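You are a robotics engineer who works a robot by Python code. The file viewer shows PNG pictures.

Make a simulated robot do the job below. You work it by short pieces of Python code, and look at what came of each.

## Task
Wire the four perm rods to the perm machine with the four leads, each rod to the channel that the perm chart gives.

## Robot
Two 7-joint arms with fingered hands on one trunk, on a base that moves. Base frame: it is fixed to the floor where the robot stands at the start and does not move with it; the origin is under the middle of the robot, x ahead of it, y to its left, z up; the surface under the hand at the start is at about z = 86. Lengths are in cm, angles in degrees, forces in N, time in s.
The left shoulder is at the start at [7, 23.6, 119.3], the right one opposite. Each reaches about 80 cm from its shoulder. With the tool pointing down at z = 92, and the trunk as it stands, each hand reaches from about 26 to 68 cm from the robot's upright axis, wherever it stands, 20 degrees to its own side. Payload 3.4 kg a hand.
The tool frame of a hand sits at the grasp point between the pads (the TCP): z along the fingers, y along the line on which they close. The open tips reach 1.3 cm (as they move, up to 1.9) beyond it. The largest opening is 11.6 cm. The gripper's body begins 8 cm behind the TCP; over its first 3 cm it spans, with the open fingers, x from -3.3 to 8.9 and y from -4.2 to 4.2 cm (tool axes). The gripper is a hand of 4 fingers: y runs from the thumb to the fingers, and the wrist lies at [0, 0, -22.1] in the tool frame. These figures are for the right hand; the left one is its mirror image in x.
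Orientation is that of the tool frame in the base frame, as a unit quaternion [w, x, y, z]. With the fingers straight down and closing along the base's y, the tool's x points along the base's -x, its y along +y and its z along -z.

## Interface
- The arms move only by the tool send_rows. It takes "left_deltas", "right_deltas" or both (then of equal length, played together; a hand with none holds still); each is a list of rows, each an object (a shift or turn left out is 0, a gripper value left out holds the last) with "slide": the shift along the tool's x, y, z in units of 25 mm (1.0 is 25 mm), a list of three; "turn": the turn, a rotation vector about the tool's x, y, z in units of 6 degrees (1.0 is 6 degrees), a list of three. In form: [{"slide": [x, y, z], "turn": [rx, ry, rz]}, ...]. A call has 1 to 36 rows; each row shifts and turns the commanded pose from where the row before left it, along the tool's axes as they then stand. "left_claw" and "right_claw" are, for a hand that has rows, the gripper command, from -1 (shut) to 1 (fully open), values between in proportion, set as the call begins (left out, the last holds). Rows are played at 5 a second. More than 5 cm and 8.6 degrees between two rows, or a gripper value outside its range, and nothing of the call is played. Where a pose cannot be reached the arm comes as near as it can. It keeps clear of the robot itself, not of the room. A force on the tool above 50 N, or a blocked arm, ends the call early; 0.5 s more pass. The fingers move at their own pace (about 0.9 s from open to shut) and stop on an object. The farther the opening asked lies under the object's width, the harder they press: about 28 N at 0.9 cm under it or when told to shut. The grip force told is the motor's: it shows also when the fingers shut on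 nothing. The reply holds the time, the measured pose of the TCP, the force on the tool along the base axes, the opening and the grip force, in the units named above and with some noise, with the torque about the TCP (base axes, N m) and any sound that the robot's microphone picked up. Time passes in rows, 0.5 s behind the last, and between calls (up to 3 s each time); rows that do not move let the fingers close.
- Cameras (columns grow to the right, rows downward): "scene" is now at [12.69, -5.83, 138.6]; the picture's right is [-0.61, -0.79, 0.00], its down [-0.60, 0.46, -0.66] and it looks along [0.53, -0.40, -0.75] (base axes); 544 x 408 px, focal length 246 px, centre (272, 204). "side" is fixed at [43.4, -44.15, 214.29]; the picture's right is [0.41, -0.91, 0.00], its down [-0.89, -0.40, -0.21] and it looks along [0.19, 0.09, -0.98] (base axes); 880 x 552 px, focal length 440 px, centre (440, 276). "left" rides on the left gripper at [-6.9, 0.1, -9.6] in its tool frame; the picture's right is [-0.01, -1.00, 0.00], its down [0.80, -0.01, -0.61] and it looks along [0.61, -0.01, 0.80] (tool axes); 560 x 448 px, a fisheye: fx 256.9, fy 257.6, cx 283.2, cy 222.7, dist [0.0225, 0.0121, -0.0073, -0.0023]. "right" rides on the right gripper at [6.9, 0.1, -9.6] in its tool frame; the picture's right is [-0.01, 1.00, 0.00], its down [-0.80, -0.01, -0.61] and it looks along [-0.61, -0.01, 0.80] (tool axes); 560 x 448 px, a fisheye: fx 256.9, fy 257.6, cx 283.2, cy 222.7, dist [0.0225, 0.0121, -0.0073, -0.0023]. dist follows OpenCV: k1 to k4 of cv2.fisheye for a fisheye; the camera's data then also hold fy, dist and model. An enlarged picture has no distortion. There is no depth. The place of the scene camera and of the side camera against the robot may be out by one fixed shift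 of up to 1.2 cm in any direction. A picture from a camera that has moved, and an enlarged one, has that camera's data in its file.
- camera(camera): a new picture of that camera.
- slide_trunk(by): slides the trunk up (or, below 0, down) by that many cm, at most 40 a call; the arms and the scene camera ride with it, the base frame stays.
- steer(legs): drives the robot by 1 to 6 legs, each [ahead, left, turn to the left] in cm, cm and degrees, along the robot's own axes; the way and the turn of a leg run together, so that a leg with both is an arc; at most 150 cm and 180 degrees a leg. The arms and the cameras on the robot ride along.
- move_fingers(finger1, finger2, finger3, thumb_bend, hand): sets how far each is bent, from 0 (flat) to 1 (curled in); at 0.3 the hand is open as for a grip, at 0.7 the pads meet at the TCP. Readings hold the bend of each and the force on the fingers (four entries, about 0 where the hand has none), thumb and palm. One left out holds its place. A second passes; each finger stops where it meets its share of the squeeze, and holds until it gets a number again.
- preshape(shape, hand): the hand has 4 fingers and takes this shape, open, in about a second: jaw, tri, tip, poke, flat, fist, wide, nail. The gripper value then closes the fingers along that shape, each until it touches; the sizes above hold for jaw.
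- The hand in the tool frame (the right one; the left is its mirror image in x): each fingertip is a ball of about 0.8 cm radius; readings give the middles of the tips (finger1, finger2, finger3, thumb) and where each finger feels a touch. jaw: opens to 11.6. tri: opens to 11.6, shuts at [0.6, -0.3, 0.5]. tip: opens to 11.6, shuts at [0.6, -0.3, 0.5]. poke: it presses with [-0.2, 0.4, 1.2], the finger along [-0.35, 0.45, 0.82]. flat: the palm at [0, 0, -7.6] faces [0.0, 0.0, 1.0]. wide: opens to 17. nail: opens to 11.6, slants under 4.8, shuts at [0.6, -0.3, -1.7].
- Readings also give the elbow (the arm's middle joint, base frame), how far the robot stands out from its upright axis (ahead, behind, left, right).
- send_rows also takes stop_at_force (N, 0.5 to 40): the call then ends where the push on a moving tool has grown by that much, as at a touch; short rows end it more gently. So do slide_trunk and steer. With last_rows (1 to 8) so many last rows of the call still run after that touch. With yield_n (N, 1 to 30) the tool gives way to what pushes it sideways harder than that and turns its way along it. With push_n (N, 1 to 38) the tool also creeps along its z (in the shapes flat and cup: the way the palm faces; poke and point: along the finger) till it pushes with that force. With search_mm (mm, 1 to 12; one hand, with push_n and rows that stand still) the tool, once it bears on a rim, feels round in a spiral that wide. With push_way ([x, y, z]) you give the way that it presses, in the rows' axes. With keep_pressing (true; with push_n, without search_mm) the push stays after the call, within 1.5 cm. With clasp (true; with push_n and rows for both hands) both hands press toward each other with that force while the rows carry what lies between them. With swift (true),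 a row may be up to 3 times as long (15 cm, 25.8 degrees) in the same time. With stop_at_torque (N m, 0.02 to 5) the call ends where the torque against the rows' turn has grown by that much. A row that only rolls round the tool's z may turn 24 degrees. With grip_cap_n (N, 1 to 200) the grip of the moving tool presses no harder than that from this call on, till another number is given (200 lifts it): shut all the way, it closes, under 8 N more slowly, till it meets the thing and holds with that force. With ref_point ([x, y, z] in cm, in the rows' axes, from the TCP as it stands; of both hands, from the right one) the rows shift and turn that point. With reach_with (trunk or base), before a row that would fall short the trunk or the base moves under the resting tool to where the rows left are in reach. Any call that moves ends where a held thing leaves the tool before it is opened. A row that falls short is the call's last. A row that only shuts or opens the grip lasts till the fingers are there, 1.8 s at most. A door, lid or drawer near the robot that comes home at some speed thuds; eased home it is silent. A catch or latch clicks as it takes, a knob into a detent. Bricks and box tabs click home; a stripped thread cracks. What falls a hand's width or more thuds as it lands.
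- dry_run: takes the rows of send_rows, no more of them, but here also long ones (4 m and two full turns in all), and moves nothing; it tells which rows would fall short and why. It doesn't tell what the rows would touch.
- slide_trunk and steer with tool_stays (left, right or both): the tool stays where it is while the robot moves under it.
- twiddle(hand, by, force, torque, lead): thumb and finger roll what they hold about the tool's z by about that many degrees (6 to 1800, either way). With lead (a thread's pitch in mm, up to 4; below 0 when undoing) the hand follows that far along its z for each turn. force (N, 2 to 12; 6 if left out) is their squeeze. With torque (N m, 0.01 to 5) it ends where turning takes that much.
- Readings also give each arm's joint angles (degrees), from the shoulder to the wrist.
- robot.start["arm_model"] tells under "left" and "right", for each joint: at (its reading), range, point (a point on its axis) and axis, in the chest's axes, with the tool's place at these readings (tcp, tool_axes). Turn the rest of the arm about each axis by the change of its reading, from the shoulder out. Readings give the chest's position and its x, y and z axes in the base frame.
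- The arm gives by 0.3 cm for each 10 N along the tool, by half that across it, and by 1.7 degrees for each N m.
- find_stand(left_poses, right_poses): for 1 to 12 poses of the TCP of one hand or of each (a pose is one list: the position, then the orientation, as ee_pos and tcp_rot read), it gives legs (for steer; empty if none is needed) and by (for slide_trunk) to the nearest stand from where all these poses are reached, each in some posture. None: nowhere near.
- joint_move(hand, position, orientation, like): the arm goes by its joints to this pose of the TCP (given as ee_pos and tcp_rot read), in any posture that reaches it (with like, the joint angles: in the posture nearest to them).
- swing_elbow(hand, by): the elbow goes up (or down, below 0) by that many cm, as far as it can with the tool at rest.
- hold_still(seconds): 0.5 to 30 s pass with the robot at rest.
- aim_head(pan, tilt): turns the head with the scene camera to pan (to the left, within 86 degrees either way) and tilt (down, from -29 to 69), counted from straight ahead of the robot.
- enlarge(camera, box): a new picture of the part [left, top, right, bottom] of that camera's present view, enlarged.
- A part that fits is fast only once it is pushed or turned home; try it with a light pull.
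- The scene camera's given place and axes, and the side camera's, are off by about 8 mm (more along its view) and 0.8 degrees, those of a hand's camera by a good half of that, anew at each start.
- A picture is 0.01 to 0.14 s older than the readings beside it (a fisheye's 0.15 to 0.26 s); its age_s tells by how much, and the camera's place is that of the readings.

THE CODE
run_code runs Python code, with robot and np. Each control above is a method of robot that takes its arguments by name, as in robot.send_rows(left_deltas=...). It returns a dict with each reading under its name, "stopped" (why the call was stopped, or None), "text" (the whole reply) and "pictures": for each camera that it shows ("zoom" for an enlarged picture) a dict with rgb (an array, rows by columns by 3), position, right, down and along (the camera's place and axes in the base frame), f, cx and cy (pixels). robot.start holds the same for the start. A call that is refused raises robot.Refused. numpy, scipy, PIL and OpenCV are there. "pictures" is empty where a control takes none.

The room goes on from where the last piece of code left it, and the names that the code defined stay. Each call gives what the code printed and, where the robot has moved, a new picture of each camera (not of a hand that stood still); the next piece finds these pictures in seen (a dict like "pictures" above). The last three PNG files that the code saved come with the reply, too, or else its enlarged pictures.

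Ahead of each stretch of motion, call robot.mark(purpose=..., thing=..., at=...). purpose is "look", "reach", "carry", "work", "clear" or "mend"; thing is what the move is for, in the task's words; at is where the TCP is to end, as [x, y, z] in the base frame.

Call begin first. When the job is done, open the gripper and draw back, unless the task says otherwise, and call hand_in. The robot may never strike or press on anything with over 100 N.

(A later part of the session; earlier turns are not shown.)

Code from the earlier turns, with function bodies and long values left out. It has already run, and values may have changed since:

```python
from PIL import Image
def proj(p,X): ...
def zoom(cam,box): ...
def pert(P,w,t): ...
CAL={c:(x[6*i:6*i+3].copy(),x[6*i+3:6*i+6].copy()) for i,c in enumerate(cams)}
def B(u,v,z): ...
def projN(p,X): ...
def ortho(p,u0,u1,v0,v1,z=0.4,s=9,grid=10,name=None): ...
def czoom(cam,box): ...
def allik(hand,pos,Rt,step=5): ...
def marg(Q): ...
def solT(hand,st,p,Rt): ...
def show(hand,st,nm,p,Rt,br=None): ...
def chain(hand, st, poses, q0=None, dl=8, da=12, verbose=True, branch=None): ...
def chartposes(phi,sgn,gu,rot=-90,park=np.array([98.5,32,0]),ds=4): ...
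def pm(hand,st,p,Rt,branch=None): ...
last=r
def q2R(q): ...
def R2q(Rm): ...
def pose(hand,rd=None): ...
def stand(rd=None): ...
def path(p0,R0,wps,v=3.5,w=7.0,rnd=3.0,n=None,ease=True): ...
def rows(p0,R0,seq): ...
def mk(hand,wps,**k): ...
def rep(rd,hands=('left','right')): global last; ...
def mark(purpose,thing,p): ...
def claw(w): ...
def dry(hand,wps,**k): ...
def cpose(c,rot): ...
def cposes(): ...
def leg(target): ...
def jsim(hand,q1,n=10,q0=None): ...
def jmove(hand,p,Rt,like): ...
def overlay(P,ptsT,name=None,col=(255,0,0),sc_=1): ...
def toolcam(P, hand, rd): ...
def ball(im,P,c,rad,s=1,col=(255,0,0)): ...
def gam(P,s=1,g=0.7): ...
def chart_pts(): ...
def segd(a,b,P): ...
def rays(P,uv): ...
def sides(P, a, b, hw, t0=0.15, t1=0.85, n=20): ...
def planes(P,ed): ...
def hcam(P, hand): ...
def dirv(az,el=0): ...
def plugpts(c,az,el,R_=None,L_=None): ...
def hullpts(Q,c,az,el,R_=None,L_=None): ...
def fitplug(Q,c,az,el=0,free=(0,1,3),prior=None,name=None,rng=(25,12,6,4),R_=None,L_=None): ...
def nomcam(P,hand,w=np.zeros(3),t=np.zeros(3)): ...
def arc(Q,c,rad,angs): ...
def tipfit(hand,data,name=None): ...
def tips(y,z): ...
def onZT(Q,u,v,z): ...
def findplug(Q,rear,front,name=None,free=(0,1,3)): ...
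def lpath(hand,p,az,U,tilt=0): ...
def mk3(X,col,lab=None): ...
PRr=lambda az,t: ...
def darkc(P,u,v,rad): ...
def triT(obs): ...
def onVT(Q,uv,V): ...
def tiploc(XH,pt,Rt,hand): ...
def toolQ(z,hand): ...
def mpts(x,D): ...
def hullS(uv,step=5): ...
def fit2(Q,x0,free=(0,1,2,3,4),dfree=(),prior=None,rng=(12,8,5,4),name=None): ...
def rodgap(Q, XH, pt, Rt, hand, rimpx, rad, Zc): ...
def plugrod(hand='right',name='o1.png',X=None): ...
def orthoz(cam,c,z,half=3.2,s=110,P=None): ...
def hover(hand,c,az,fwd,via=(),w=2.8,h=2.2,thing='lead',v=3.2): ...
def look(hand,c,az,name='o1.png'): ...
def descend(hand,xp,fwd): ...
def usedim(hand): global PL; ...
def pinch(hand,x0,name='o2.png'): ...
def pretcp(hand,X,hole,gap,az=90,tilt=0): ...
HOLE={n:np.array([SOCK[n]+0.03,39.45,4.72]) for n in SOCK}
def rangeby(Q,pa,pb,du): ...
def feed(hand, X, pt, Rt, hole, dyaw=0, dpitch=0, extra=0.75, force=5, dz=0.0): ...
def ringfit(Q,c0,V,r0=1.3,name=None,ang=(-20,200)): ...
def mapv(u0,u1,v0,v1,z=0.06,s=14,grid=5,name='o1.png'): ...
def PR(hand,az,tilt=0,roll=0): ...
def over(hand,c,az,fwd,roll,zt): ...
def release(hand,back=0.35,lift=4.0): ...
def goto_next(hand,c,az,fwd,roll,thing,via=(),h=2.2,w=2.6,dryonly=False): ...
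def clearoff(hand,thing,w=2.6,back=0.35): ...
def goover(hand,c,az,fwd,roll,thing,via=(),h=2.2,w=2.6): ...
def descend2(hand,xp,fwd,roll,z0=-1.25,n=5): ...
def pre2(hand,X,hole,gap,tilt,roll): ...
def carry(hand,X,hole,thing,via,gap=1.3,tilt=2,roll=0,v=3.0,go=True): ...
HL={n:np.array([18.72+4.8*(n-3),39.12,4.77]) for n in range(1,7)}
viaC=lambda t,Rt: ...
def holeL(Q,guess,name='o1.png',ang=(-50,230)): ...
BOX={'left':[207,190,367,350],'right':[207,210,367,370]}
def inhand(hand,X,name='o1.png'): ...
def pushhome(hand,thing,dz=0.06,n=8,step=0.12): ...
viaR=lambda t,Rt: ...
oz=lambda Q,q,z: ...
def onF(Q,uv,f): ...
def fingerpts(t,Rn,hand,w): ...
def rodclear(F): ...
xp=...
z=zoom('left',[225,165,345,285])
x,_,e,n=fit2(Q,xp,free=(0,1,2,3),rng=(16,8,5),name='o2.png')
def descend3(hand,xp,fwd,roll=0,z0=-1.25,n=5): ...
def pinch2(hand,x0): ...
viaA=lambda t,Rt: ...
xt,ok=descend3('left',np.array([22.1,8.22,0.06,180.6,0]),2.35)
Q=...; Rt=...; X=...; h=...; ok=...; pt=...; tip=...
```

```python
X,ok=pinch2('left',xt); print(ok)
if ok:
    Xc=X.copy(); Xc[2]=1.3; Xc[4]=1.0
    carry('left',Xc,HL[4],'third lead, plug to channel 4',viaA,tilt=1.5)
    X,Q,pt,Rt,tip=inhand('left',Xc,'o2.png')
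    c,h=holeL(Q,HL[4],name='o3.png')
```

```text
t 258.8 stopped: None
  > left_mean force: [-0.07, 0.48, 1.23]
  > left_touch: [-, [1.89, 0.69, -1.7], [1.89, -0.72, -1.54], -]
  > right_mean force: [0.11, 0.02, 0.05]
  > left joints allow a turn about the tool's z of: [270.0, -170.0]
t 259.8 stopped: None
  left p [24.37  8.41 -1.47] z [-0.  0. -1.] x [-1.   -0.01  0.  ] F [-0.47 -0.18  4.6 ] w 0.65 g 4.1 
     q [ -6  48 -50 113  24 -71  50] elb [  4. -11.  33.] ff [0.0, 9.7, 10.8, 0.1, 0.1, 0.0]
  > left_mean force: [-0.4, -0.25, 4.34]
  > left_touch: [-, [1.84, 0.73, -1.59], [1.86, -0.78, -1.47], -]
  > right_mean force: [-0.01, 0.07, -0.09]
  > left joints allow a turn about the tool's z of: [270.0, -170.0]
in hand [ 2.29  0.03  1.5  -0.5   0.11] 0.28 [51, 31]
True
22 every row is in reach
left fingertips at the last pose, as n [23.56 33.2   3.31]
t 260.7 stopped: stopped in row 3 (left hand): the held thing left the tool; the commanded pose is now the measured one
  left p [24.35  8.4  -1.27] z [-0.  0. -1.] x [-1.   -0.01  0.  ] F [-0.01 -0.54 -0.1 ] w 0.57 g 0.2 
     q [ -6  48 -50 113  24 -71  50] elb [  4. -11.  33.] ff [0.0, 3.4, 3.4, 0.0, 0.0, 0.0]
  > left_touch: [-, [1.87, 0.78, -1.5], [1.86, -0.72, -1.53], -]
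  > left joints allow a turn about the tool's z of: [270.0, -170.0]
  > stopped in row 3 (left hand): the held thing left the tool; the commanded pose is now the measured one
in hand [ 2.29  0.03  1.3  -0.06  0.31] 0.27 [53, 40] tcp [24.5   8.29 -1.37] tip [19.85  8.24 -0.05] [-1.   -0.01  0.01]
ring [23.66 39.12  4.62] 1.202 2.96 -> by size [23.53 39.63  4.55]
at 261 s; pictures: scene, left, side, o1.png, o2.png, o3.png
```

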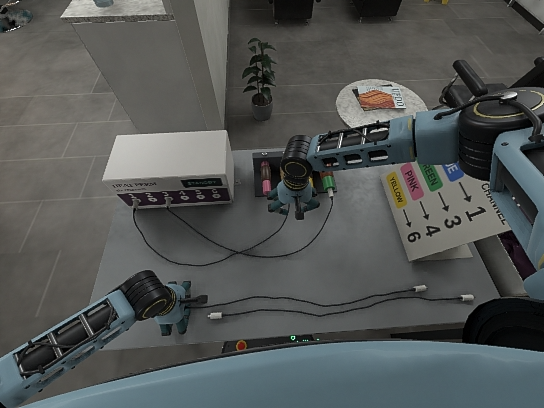

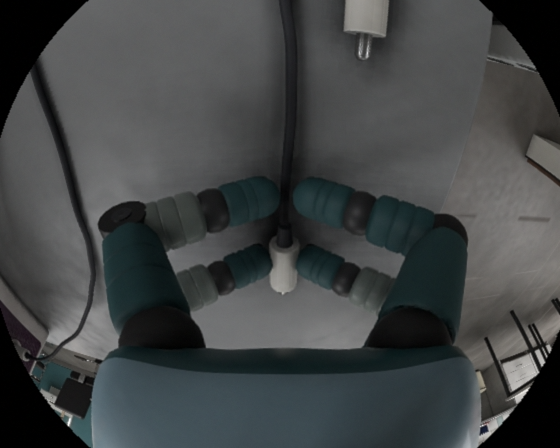

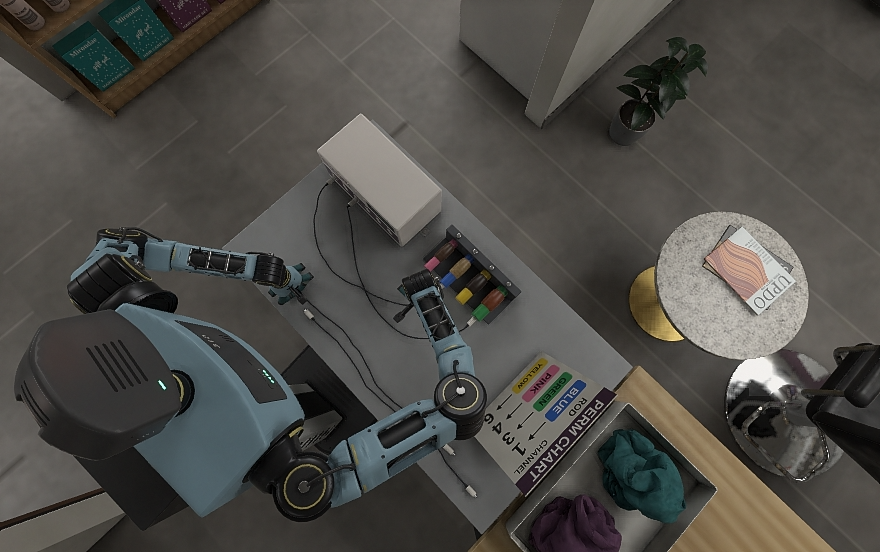

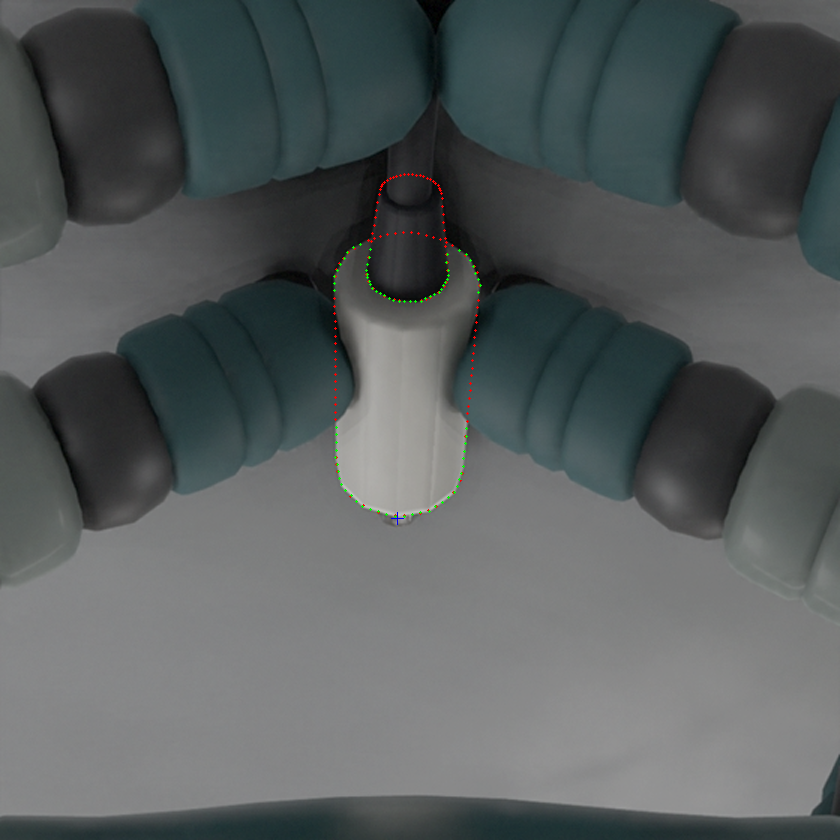

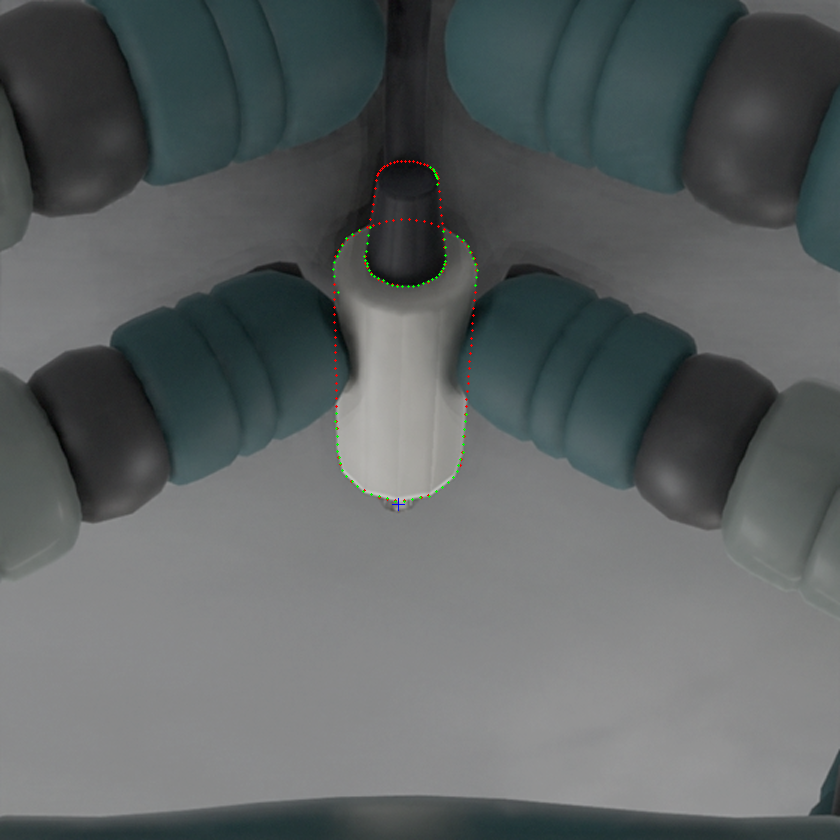

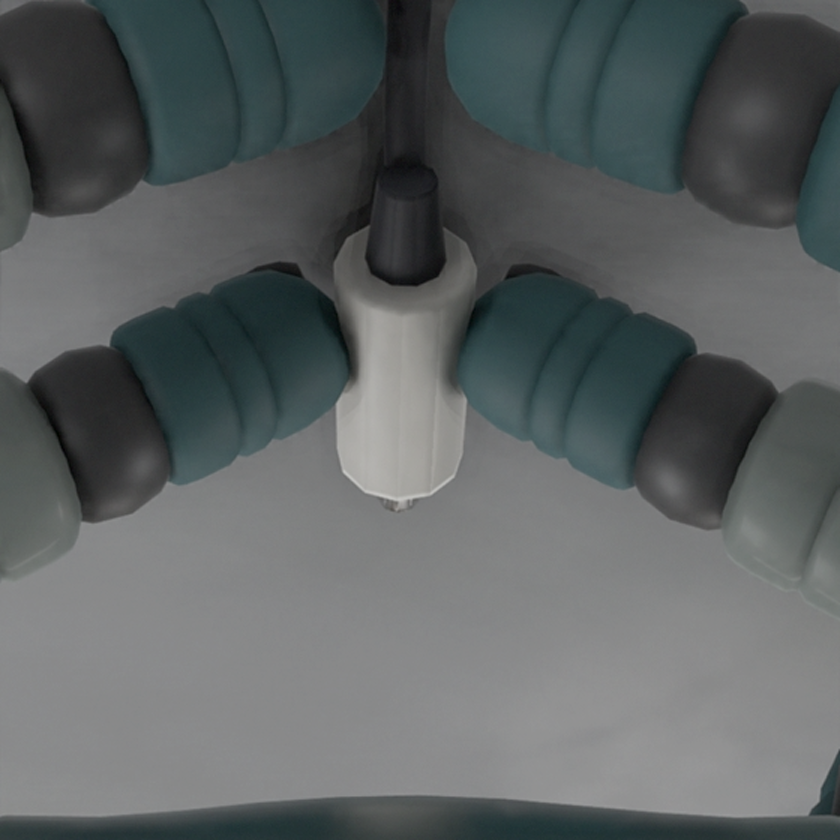

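```python
rd=rep(robot.send_rows(left_deltas=[{}]*3),hands=('left',))
X,Q,pt,Rt,tip=inhand('left',X,'o1.png')
if min(rd['left_finger forces'][1:3])>6 and X[2]>1.2:
    Xc=X.copy(); Xc[2]=1.26; Xc[4]=1.0
    rd=carry('left',Xc,HL[4],'third lead, plug to channel 4',viaA,tilt=1.5)
    X,Q,pt,Rt,tip=inhand('left',Xc,'o2.png')
    if rd['stopped'] is None: c,h=holeL(Q,HL[4],name='o3.png')
```

```text
t 262.0 stopped: None
  left p [24.33  8.4  -1.3 ] z [-0.  0. -1.] x [-1.   -0.01  0.  ] F [-0.28 -0.11  0.3 ] w 0.58 g 0.0 
     q [ -6  48 -50 113  24 -71  50] elb [  4. -11.  33.] ff [0.1, 7.4, 7.3, 0.0, 0.1, 0.0]
  > left_mean force: [0.03, -0.28, -0.21]
  > left_touch: [-, [1.89, 0.61, -1.66], [1.91, -0.67, -1.63], -]
  > right_mean force: [-0.05, -0.06, -0.05]
  > left joints allow a turn about the tool's z of: [270.0, -170.0]
in hand [ 2.29  0.    1.38 -0.09  0.03] 0.26 [51, 32] tcp [24.49  8.29 -1.4 ] tip [19.84  8.25 -0.01] [-1. -0.  0.]
22 every row is in reach
left fingertips at the last pose, as n [23.53 33.2   3.35]
t 267.0 stopped: None
  left p [23.53 33.17  3.32] z [-0.    0.02 -1.  ] x [-0.    1.    0.02] F [ 0.72 -0.47 -1.5 ] w 0.56 g 0.1 
     q [ 38  30 -61  74  48 -75 -57] elb [ 9.  7. 34.] ff [0.0, 16.1, 16.6, 0.1, 0.0, 0.0]
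  > left_mean force: [0.03, -0.27, -0.07]
  > left_touch: [-, [1.91, 0.73, -1.52], [2.02, -0.58, -1.64], -]
  > right_mean force: [0.08, -0.11, -0.18]
  > left joints allow a turn about the tool's z of: [120.0, -260.0]
in hand [2.34 0.01 1.31 0.27 1.41] 0.27 [47, 58] tcp [23.65 33.13  3.33] tip [23.62 37.8   4.81] [-0.01  1.    0.05]
ring [23.65 39.12  4.86] 1.211 0.18 -> by size [23.64 39.25  4.78]
at 267 s; pictures: scene, left, side, o1.png, o2.png, o3.png
```

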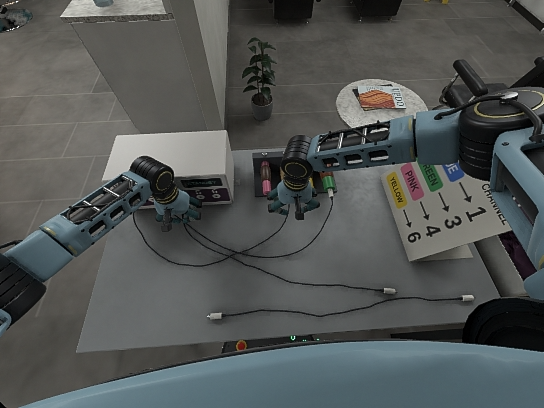

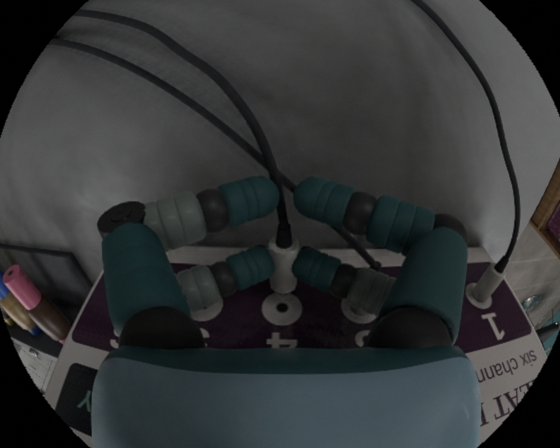

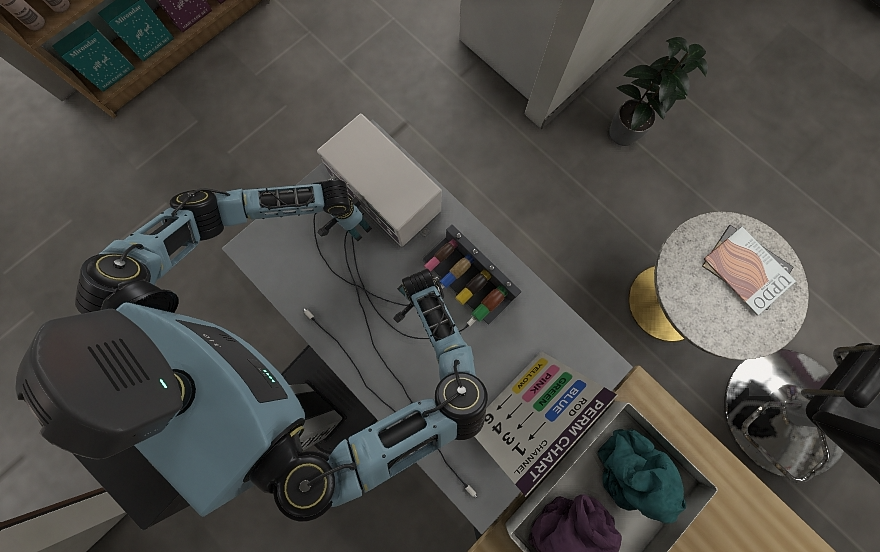

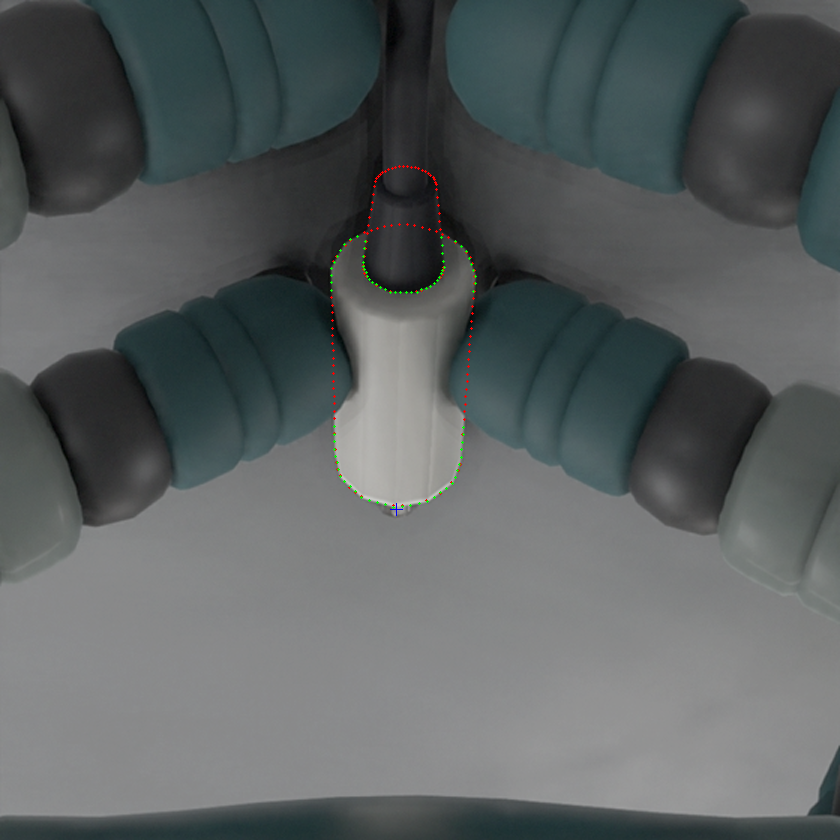

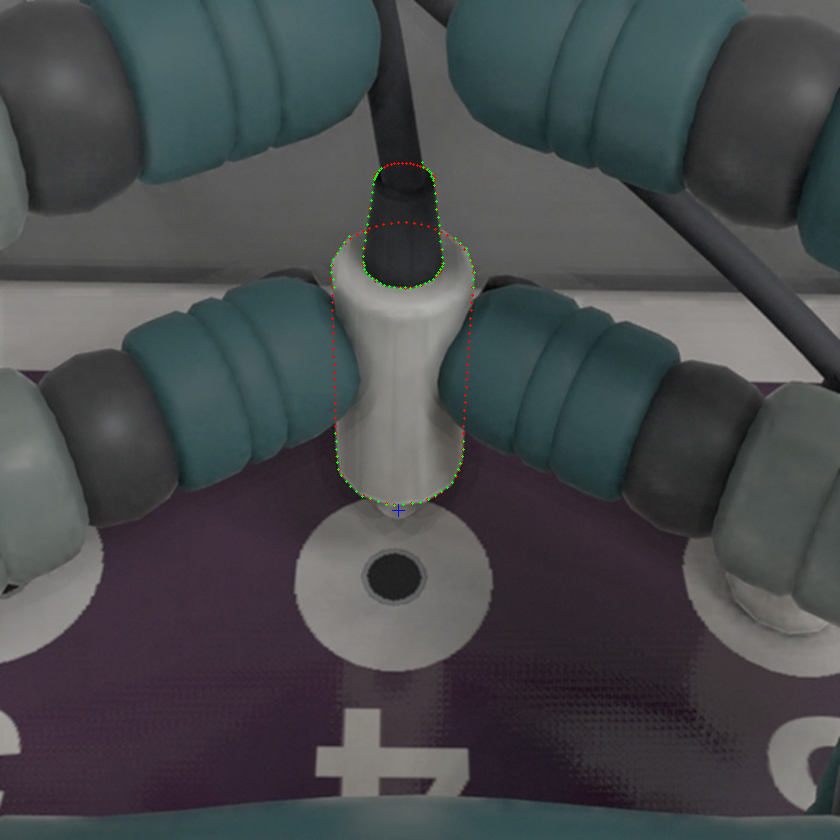

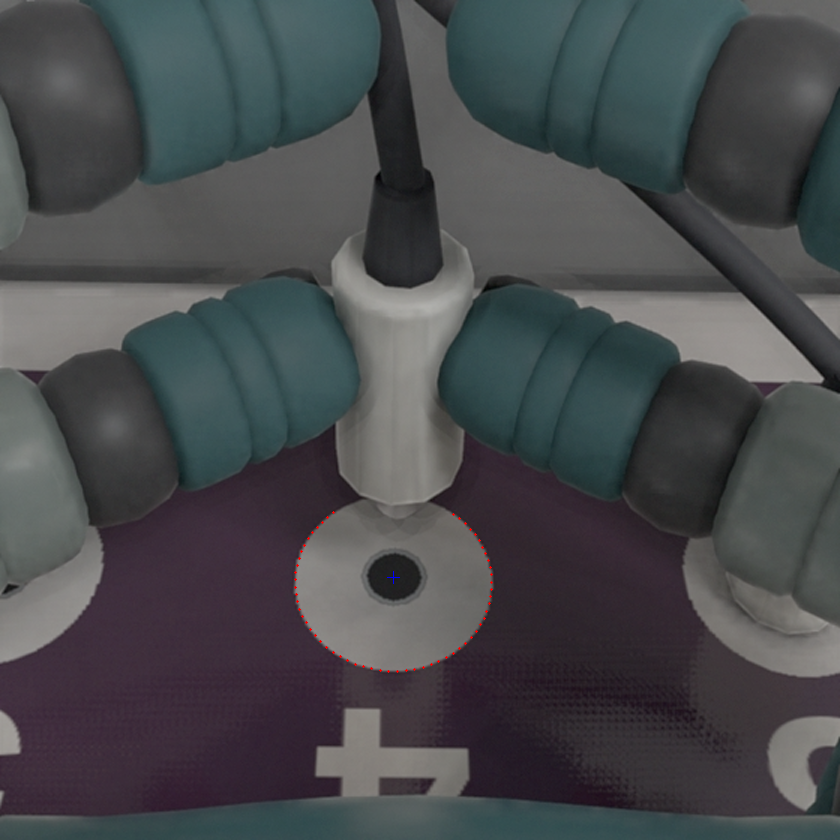

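```python
def insert(hand,X,pt,Rt,h,thing,dyaw=0,dpitch=0,dz=0.04):
    mark('work',thing,pose(hand)[0]+h+[0,0.9,0]-tiploc(X,pt,Rt,hand)[0])
    feed(hand,X,pt,Rt,h,dyaw=dyaw,dpitch=dpitch,extra=0.35,force=4.5,dz=dz)
    X,Q,pt,Rt,tip=inhand(hand,X,'o1.png'); print('depth',tip-h)
    if tip[1]-h[1]>0.15 and np.abs((tip-h)[[0,2]]).max()<0.22 and abs(X[4])<7 and X[2]>1.15 and min(last[hand+'_finger forces'][1:3])>8:
        pushhome(hand,thing)
        X,Q,pt,Rt,tip=inhand(hand,X,'o2.png'); print('depth',tip-h)
    return X,Q,pt,Rt,tip
X,Q,pt,Rt,tip=insert('left',X,pt,Rt,h,'third lead, plug into channel 4',dyaw=-0.3,dpitch=-0.5)
```

```text
shift [0.03 1.44 0.01]
t 269.6 stopped: stopped in row 10 (left hand): the force on the tool changed by as much as was asked; the commanded pose now lies on the row's line, as far along as the tool got
  left p [23.59 35.    3.36] z [ 0.    0.01 -1.  ] x [0.01 1.   0.01] F [0.82 0.64 0.4 ] w 0.56 g 0.1 
     q [ 41  27 -61  68  49 -75 -61] elb [11.  8. 35.] ff [0.0, 17.9, 18.6, 0.0, 0.0, 0.1]
  > left_touch: [-, [1.87, 0.6, -1.45], [1.87, -0.61, -1.6], -]
  > left joints allow a turn about the tool's z of: [120.0, -270.0]
  > stopped in row 10 (left hand): the force on the tool changed by as much as was asked; the commanded pose now lies on the row's line, as far along as the tool got
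in hand [2.34 0.01 1.29 0.15 2.25] 0.28 [35, 58] tcp [23.55 34.95  3.31] tip [23.57 39.63  4.77] [0.   1.   0.05]
depth [-0.08  0.39 -0.01]
t 271.7 stopped: None
  left p [23.61 35.58  3.37] z [ 0.    0.02 -1.  ] x [0.01 1.   0.02] F [-1.42 -7.95 -0.2 ] w 0.55 g 0.2 
     q [ 42  25 -60  64  49 -75 -62] elb [12.  8. 35.] ff [0.0, 18.8, 21.9, 0.0, 0.0, 0.1]
  > left_mean force: [-8.53, 4.38, -0.15]
  > left_touch: [-, [1.82, 0.58, -1.53], [1.87, -0.73, -1.61], -]
  > right_mean force: [-0.31, 0.14, -0.28]
  > left joints allow a turn about the tool's z of: [110.0, -270.0]
  > heard: snap
in hand [2.25 0.02 1.26 0.84 0.86] 0.27 [38, 58] tcp [23.43 35.4   3.44] tip [23.4  40.    4.81] [-0.01  1.    0.03]
depth [-0.24  0.76  0.04]
at 272 s; pictures: scene, left, side, o1.png, o2.png
```

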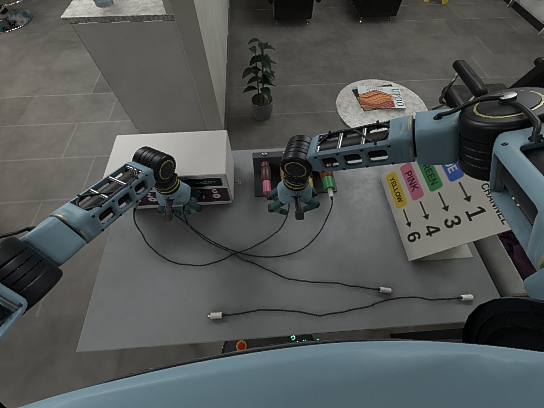

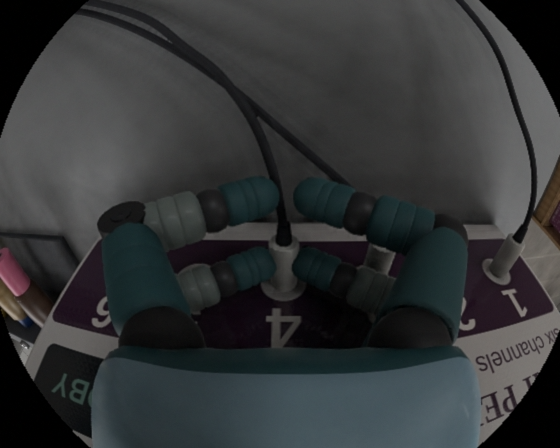

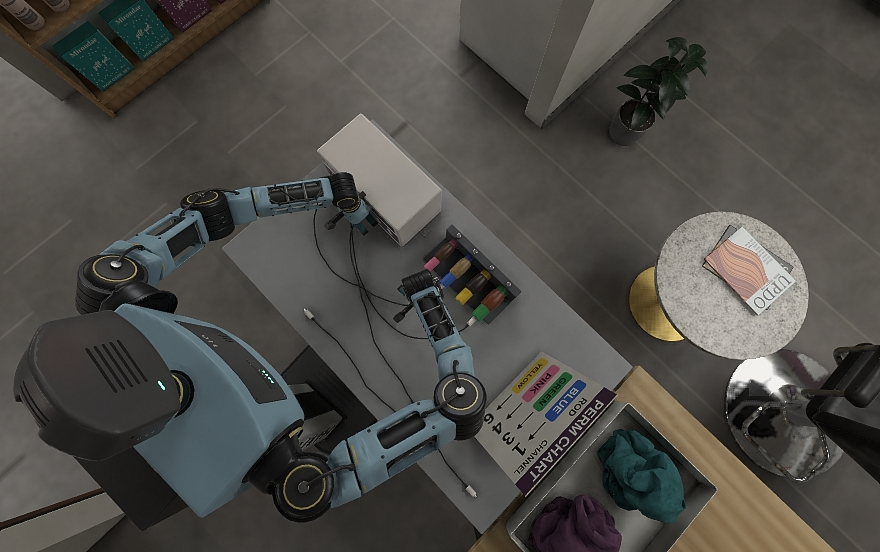

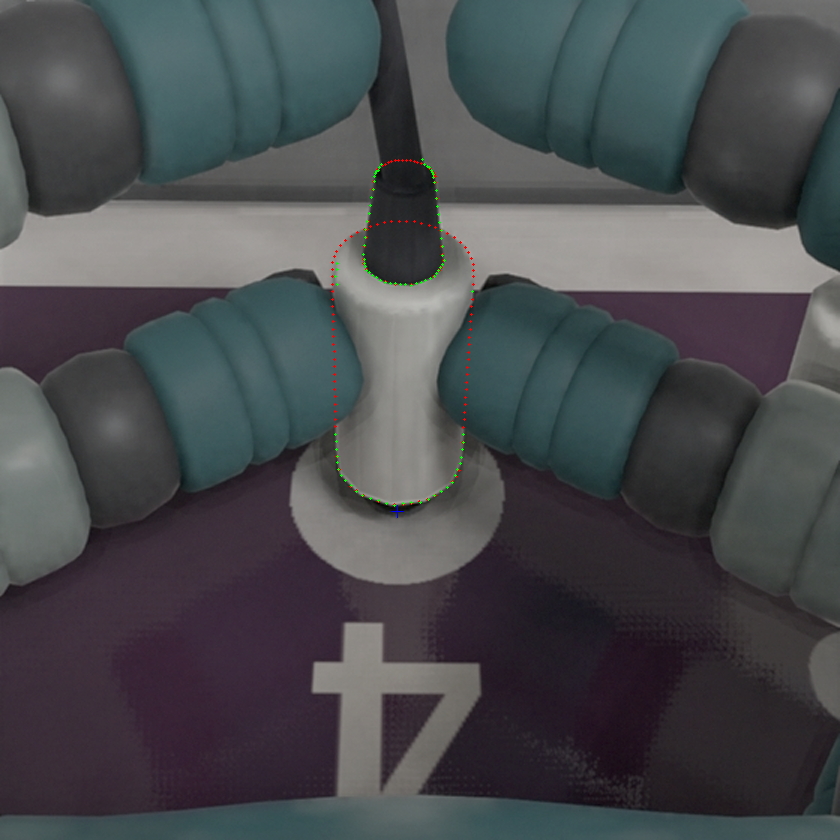

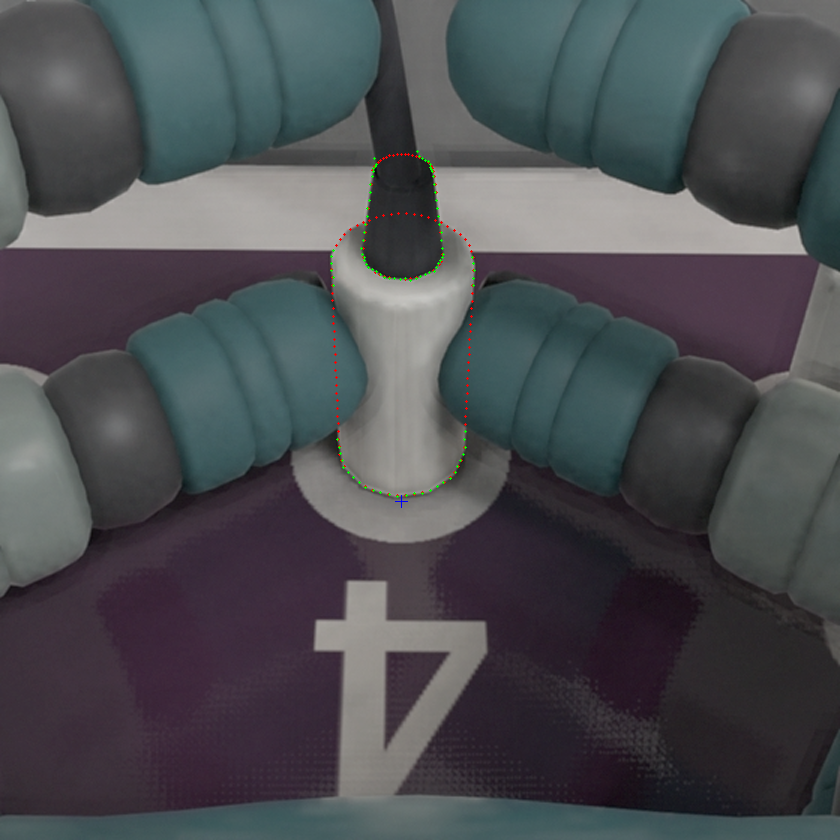

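```python
clearoff('left','third lead, plug in channel 4')
def mapS(u0,u1,v0,v1,z=0.06,s=30,grid=2,name='o1.png'):
    P=pert(robot.camera(camera='scene')['pictures']['scene'],*CAL['scene']); c=np.array([proj(P,B(u,v,z)) for u in (u0,u1) for v in (v0,v1)]); lo=c.min(0)-3; hi=c.max(0)+3
    zz=czoom('scene',[max(lo[0],0),max(lo[1],0),min(hi[0],544),min(hi[1],408)]); return ortho(zz,u0,u1,v0,v1,z=z,s=s,grid=grid,name=name)
mapS(64,104,0,20,s=24,name='o1.png'); mapv(64,104,0,20,s=24,grid=2,name='o2.png')
Image.fromarray(orthoz('side',(21.2,37.3),4.85,half=4.5,s=80)).save('o3.png')
```

```text
t 274.1 stopped: None
  > left joints allow a turn about the tool's z of: [120.0, -260.0]
at 274 s; pictures: scene, left, side, o1.png, o2.png, o3.png
```

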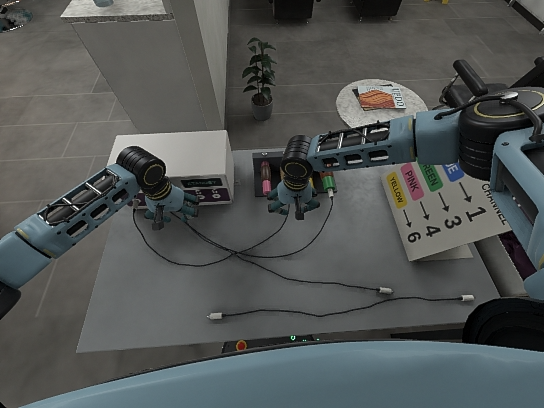

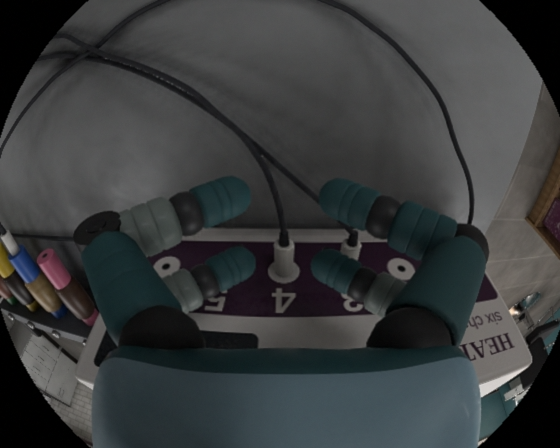

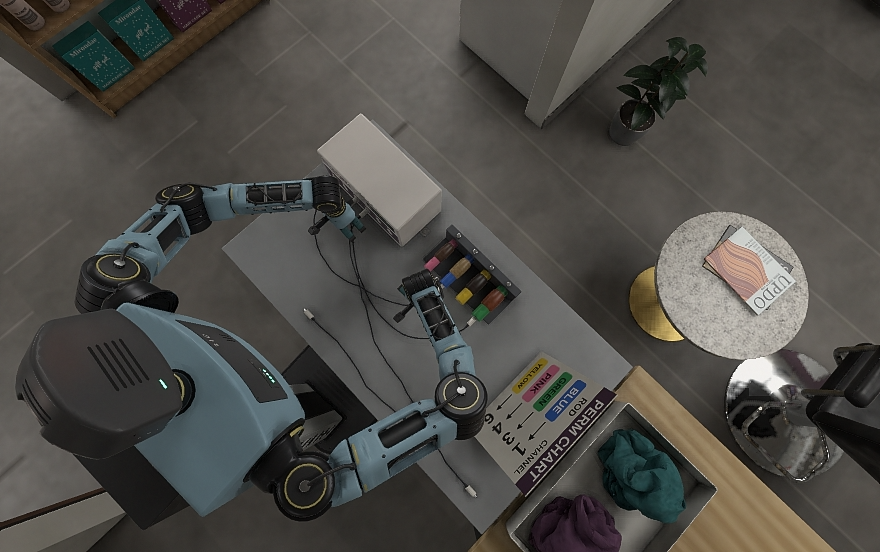

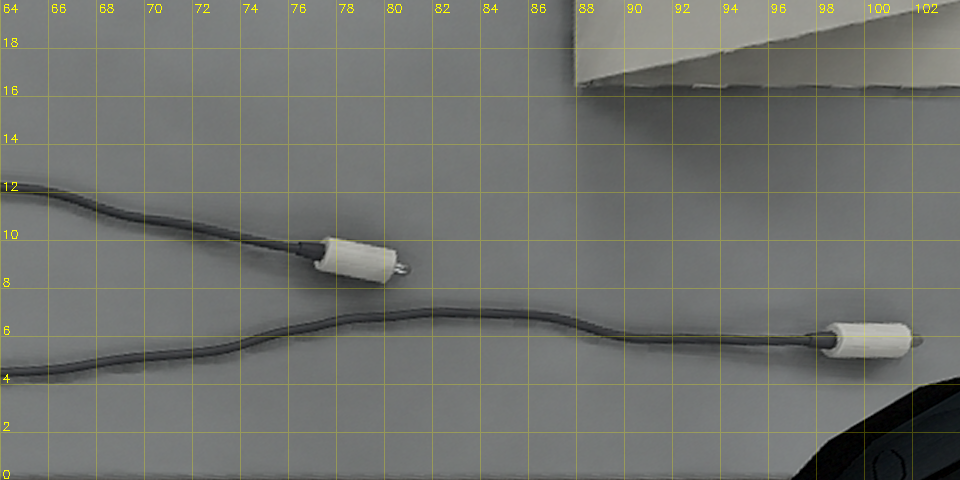

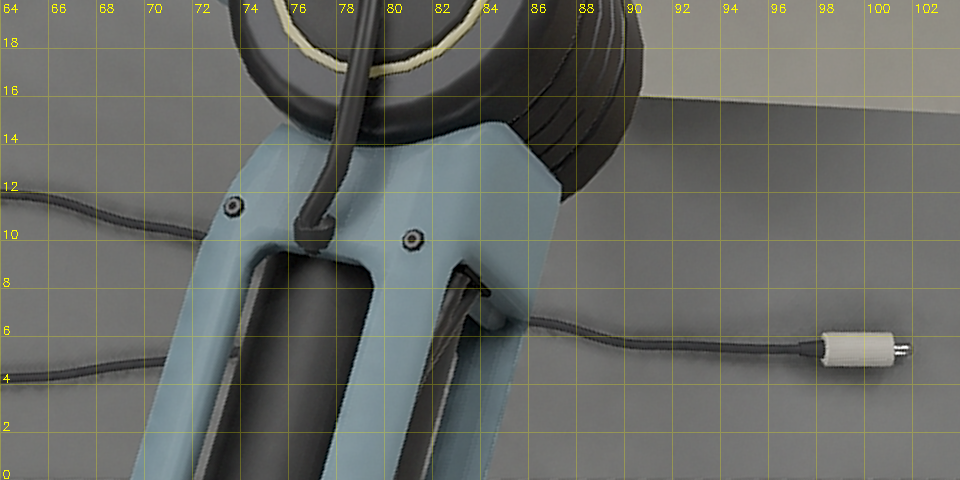

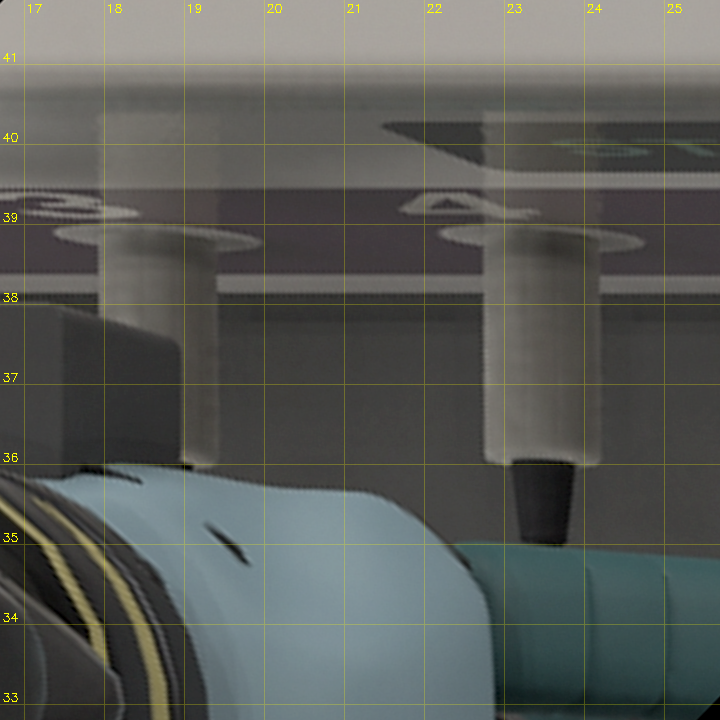

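```python
c=np.array([78.55,9.25])
xp=goover('right',c,-11,2.3,0,'third lead, rod plug',w=2.15)
z=zoom('right',[215,165,355,305]); Q,pt,Rt=hcam(z,'right')
x,_,e,n=fit2(Q,xp,free=(0,1,2,3),rng=(16,8,5),name='o2.png'); print(x,e,n,pt)
```

```text
t 279.3 stopped: None
  right p [76.15  9.62  2.16] z [-0.01 -0.   -1.  ] x [-0.98  0.19  0.01] F [0.45 0.5  0.  ] w 2.21 g 0.0 
     q [  58   77 -124  122   36  -46   87] elb [96.  3. 47.] ff [0.1, 0.1, 0.0, 0.0, 0.0, 0.0]
  > left_mean force: [0.22, -0.07, -0.17]
  > right_mean force: [-0.11, -0.14, -0.31]
  > right joints allow a turn about the tool's z of: [90.0, -260.0]
plug [ 78.58   9.16   0.06 -11.06   0.  ] 0.27 [78, 52] tcp(pic) [75.96  9.54  2.17]
[ 78.67   9.14  -0.07 -11.04   0.  ] 0.486180285811442 [92, 55] [75.96  9.54  2.17]
at 279 s; pictures: scene, right, side, o1.png, o2.png
```

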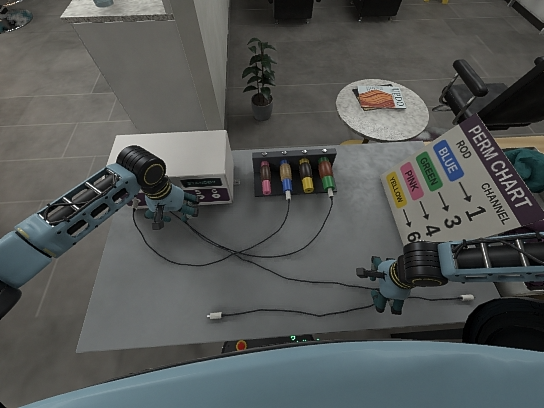

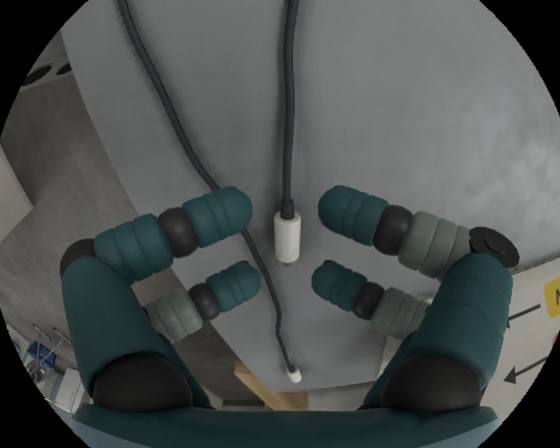

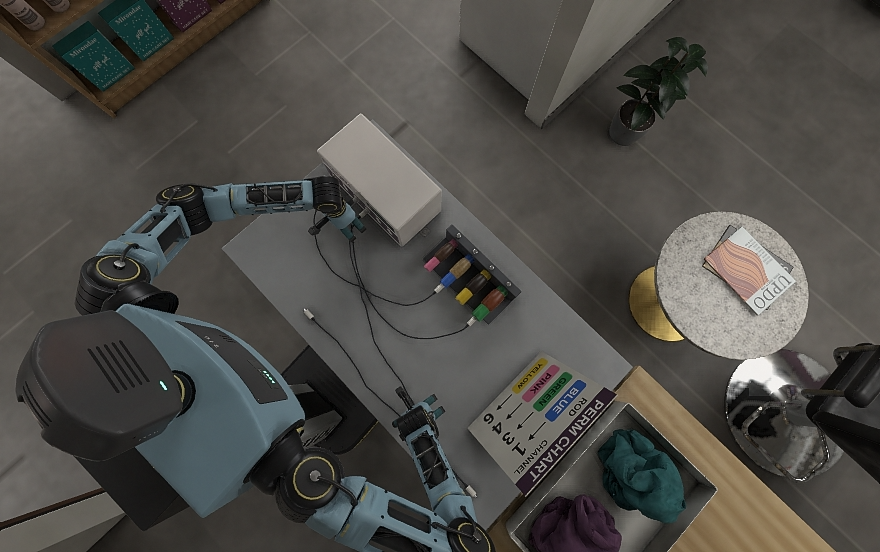

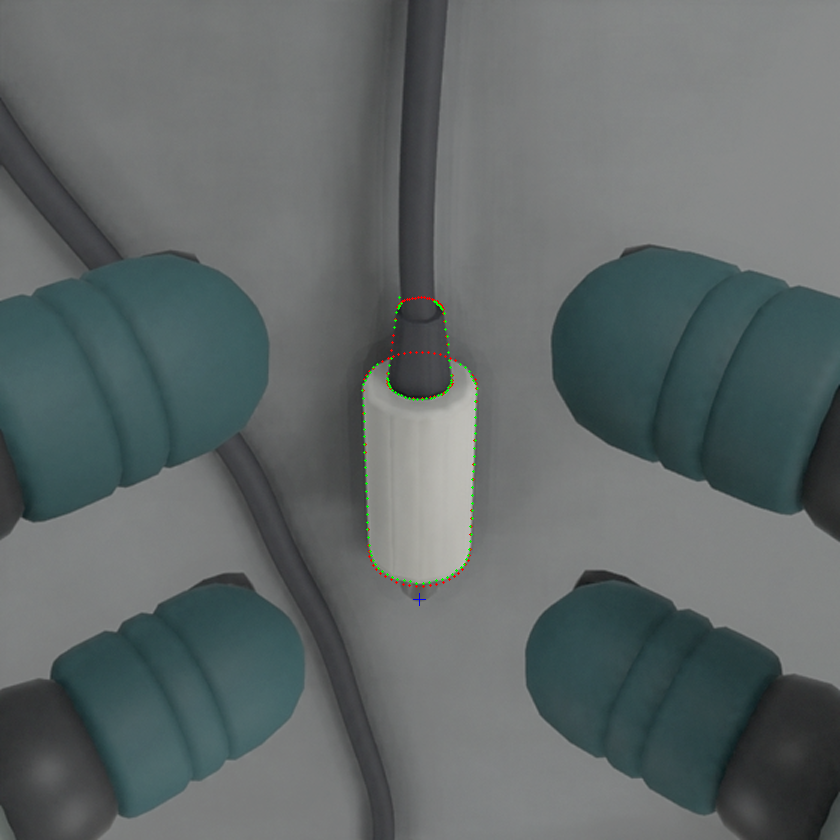

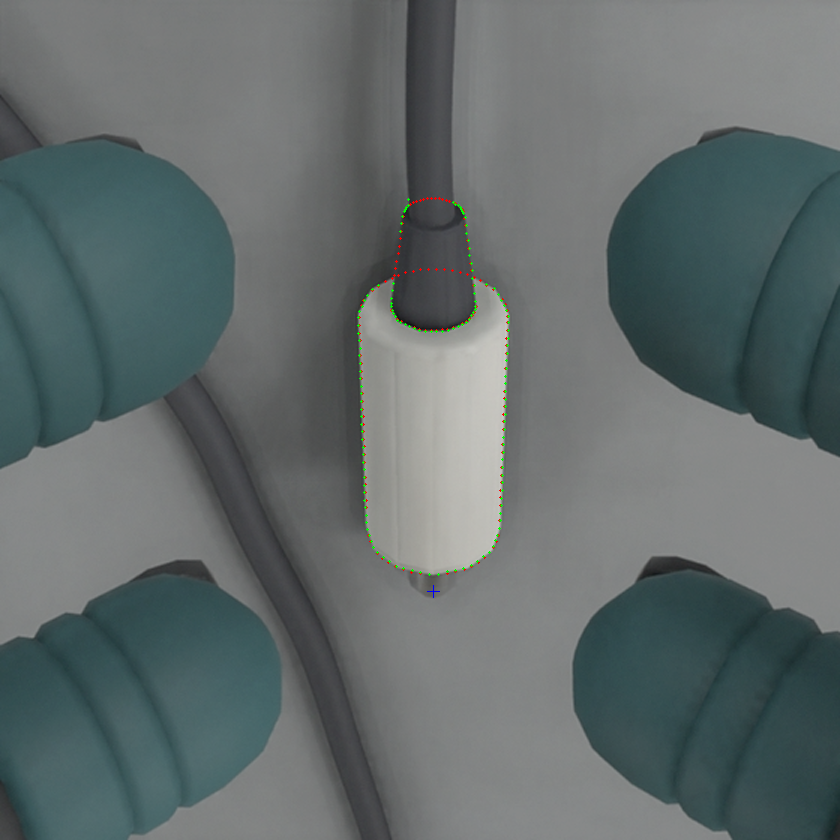

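```python
c=np.array([78.63,9.15,0.06]); d=dirv(-11); l=dirv(79)
for q in ((185,390),(220,450),(250,520),(300,620),(340,720),(15,135)):
    P3=oz(Q,np.array(q)/1.5,-0.44); print(q,'along',round((P3-c)@d,2),'left',round((P3-c)@l,2))
```

```text
(185, 390) along -0.14 left -2.51
(220, 450) along 0.68 left -2.23
(250, 520) along 1.7 left -1.99
(300, 620) along 3.3 left -1.53
(340, 720) along 5.12 left -1.14
(15, 135) along -3.09 left -3.74
at 279 s; pictures: none, as the robot has not moved
```

```python
def pinch2(hand,x0):
    rep(robot.send_rows(**{hand+'_deltas':[{}]*3,hand+'_claw':claw(0.55),'grip_cap_n':7,'push_n':2.5}),hands=())
    rd=rep(robot.send_rows(**{hand+'_deltas':[{}]*4,hand+'_claw':claw(0.55),'grip_cap_n':28}),hands=(hand,))
    if min(rd[hand+'_finger forces'][1:3])<6 or rd[hand+'_grip_force']>2:
        rd=rep(robot.send_rows(**{hand+'_deltas':[{}]*3}),hands=(hand,))
    z=zoom(hand,BOX[hand]); X,_,e,n=fit2(toolQ(z,hand),x0,prior={0:.5,2:.15,4:8},rng=(16,10,6,4),name='o1.png'); print('in hand',X,round(e,2),n)
    return X,(abs(X[0]-x0[0])<0.35 and abs(X[1])<0.3 and 1.15<X[2]<1.8 and abs(X[3])<8 and min(rd[hand+'_finger forces'][1:3])>5)
def descend3(hand,xp,fwd,roll=0,z0=-1.3,n=5):
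    Q,pt,Rt=hcam(zoom(hand,[197,135,377,315]),hand); p,Rm=pose(hand)
    t,Rn=over(hand,xp,xp[3],fwd,roll,0.0); t[:2]+=(p-pt)[:2]
    rep(robot.send_rows(**{hand+'_deltas':mk(hand,[(t+[0,0,0.8],Rn),(t+[0,0,z0],Rn)],v=1.1,rnd=0.4)}),hands=())
    rd=rep(robot.send_rows(**{hand+'_deltas':[{}]*n,'push_n':3}),hands=(hand,))
    z=zoom(hand,[207,180,367,340]); x,_,e,n=fit2(toolQ(z,hand),[fwd,0,1.5,0,0],free=(0,1,3),rng=(20,12,6,4),name='o1.png'); print('at table',x,round(e,2),n)
    return x,(abs(x[0]-fwd)<0.4 and abs(x[1])<0.35 and abs(x[3])<6 and pose(hand)[0][2]<-1.38)
def holeR(Q,name):
    g=projN(Q,HOLE[name]); uv,r_=darkc(Q,g[0],g[1],20); h=onVT(Q,uv,39.25); print('hole',g*1.5,uv*1.5,round(r_,1),h); return h
viaP=lambda t,Rt:[(np.array([62,16,5.5]),PR('right',30)),(t+[1.5,-7,2.0],PR('right',82))]
carry('right',np.array([2.3,0,1.38,0,0]),HOLE['pink'],'x',viaP,tilt=0,go=False)
xt,ok=descend3('right',np.r_[c+l*0.06,-11,0],2.25); print(ok)
if ok:
    X,ok=pinch2('right',xt); print(ok)
    if ok:
        Xc=X.copy(); Xc[2]=1.38; Xc[4]=1.0
        rd=carry('right',Xc,HOLE['pink'],'third lead, plug to the pink rod',viaP,tilt=0)
        X,Q,pt,Rt,tip=inhand('right',Xc,'o2.png')
        if rd['stopped'] is None: h=holeR(Q,'pink')
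```

```text
23 every row is in reach
right fingertips at the last pose, as  [48.68 33.25  3.4 ]
t 280.7 stopped: None
  > right joints allow a turn about the tool's z of: [90.0, -270.0]
t 281.9 stopped: None
  right p [76.6   9.79 -1.58] z [ 0. -0. -1.] x [-0.98  0.19 -0.  ] F [1.53 0.48 4.7 ] w 2.19 g 0.1 
     q [  53   71 -123  114   33  -41   90] elb [94.  4. 45.] ff [1.3, 1.0, 0.8, 0.0, 1.0, 0.1]
  > left_mean force: [0.05, 0.06, -0.01]
  > right_mean force: [0.2, -0.19, 0.93]
  > right_touch: [[2.1, 1.63, -0.9], [-1.77, 1.68, -0.88], [-1.62, -1.63, -0.86], [1.81, -1.65, -0.9]]
  > right joints allow a turn about the tool's z of: [90.0, -270.0]
at table [ 2.25 -0.11  1.5  -0.04  0.  ] 0.5 [90, 41]
True
t 282.9 stopped: None
  > left_mean force: [0.04, -0.06, -0.04]
  > right_mean force: [-0.45, -0.25, 1.93]
  > right_touch: [-, [-1.86, 0.81, -1.77], [-1.86, -0.7, -1.72], -]
  > right joints allow a turn about the tool's z of: [90.0, -270.0]
t 284.3 stopped: None
  right p [76.72  9.77 -1.51] z [ 0. -0. -1.] x [-0.98  0.19 -0.  ] F [ 0.17 -0.15  3.  ] w 0.56 g 1.2 
     q [  53   71 -123  114   34  -41   90] elb [94.  4. 45.] ff [0.0, 6.2, 6.5, 0.1, 0.0, 0.1]
  > left_mean force: [-0.01, -0.13, -0.01]
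  > right_mean force: [0.01, -0.09, 0.58]
  > right_touch: [-, [-1.92, 0.76, -1.69], [-1.79, -0.8, -1.64], -]
  > right joints allow a turn about the tool's z of: [90.0, -270.0]
in hand [ 2.32  0.03  1.5  -0.13 -0.34] 0.28 [49, 36]
True
23 every row is in reach
right fingertips at the last pose, as  [48.72 33.23  3.36]
t 289.9 stopped: None
  right p [48.72 33.01  3.33] z [ 0.  0. -1.] x [-0. -1. -0.] F [ 0.3  -1.06  0.  ] w 0.61 g 0.0 
     q [  69   12 -112   66   79  -58  -24] elb [71. 20. 42.] ff [0.1, 12.9, 13.2, 0.0, 0.1, 0.0]
  > left_mean force: [0.29, 0.18, 0.06]
  > right_mean force: [0.31, -0.01, -0.26]
  > right_touch: [-, [-1.89, 0.73, -1.45], [-1.92, -0.61, -1.6], -]
  > right joints allow a turn about the tool's z of: [200.0, -140.0]
in hand [2.33 0.03 1.29 0.   1.14] 0.28 [28, 57] tcp [48.78 33.17  3.15] tip [48.77 37.89  4.5 ] [0.01 1.   0.02]
hole [421.34 562.65] [413.46 559.74] 18.6 [48.77 39.25  4.74]
at 290 s; pictures: scene, right, side, o1.png, o2.png
```

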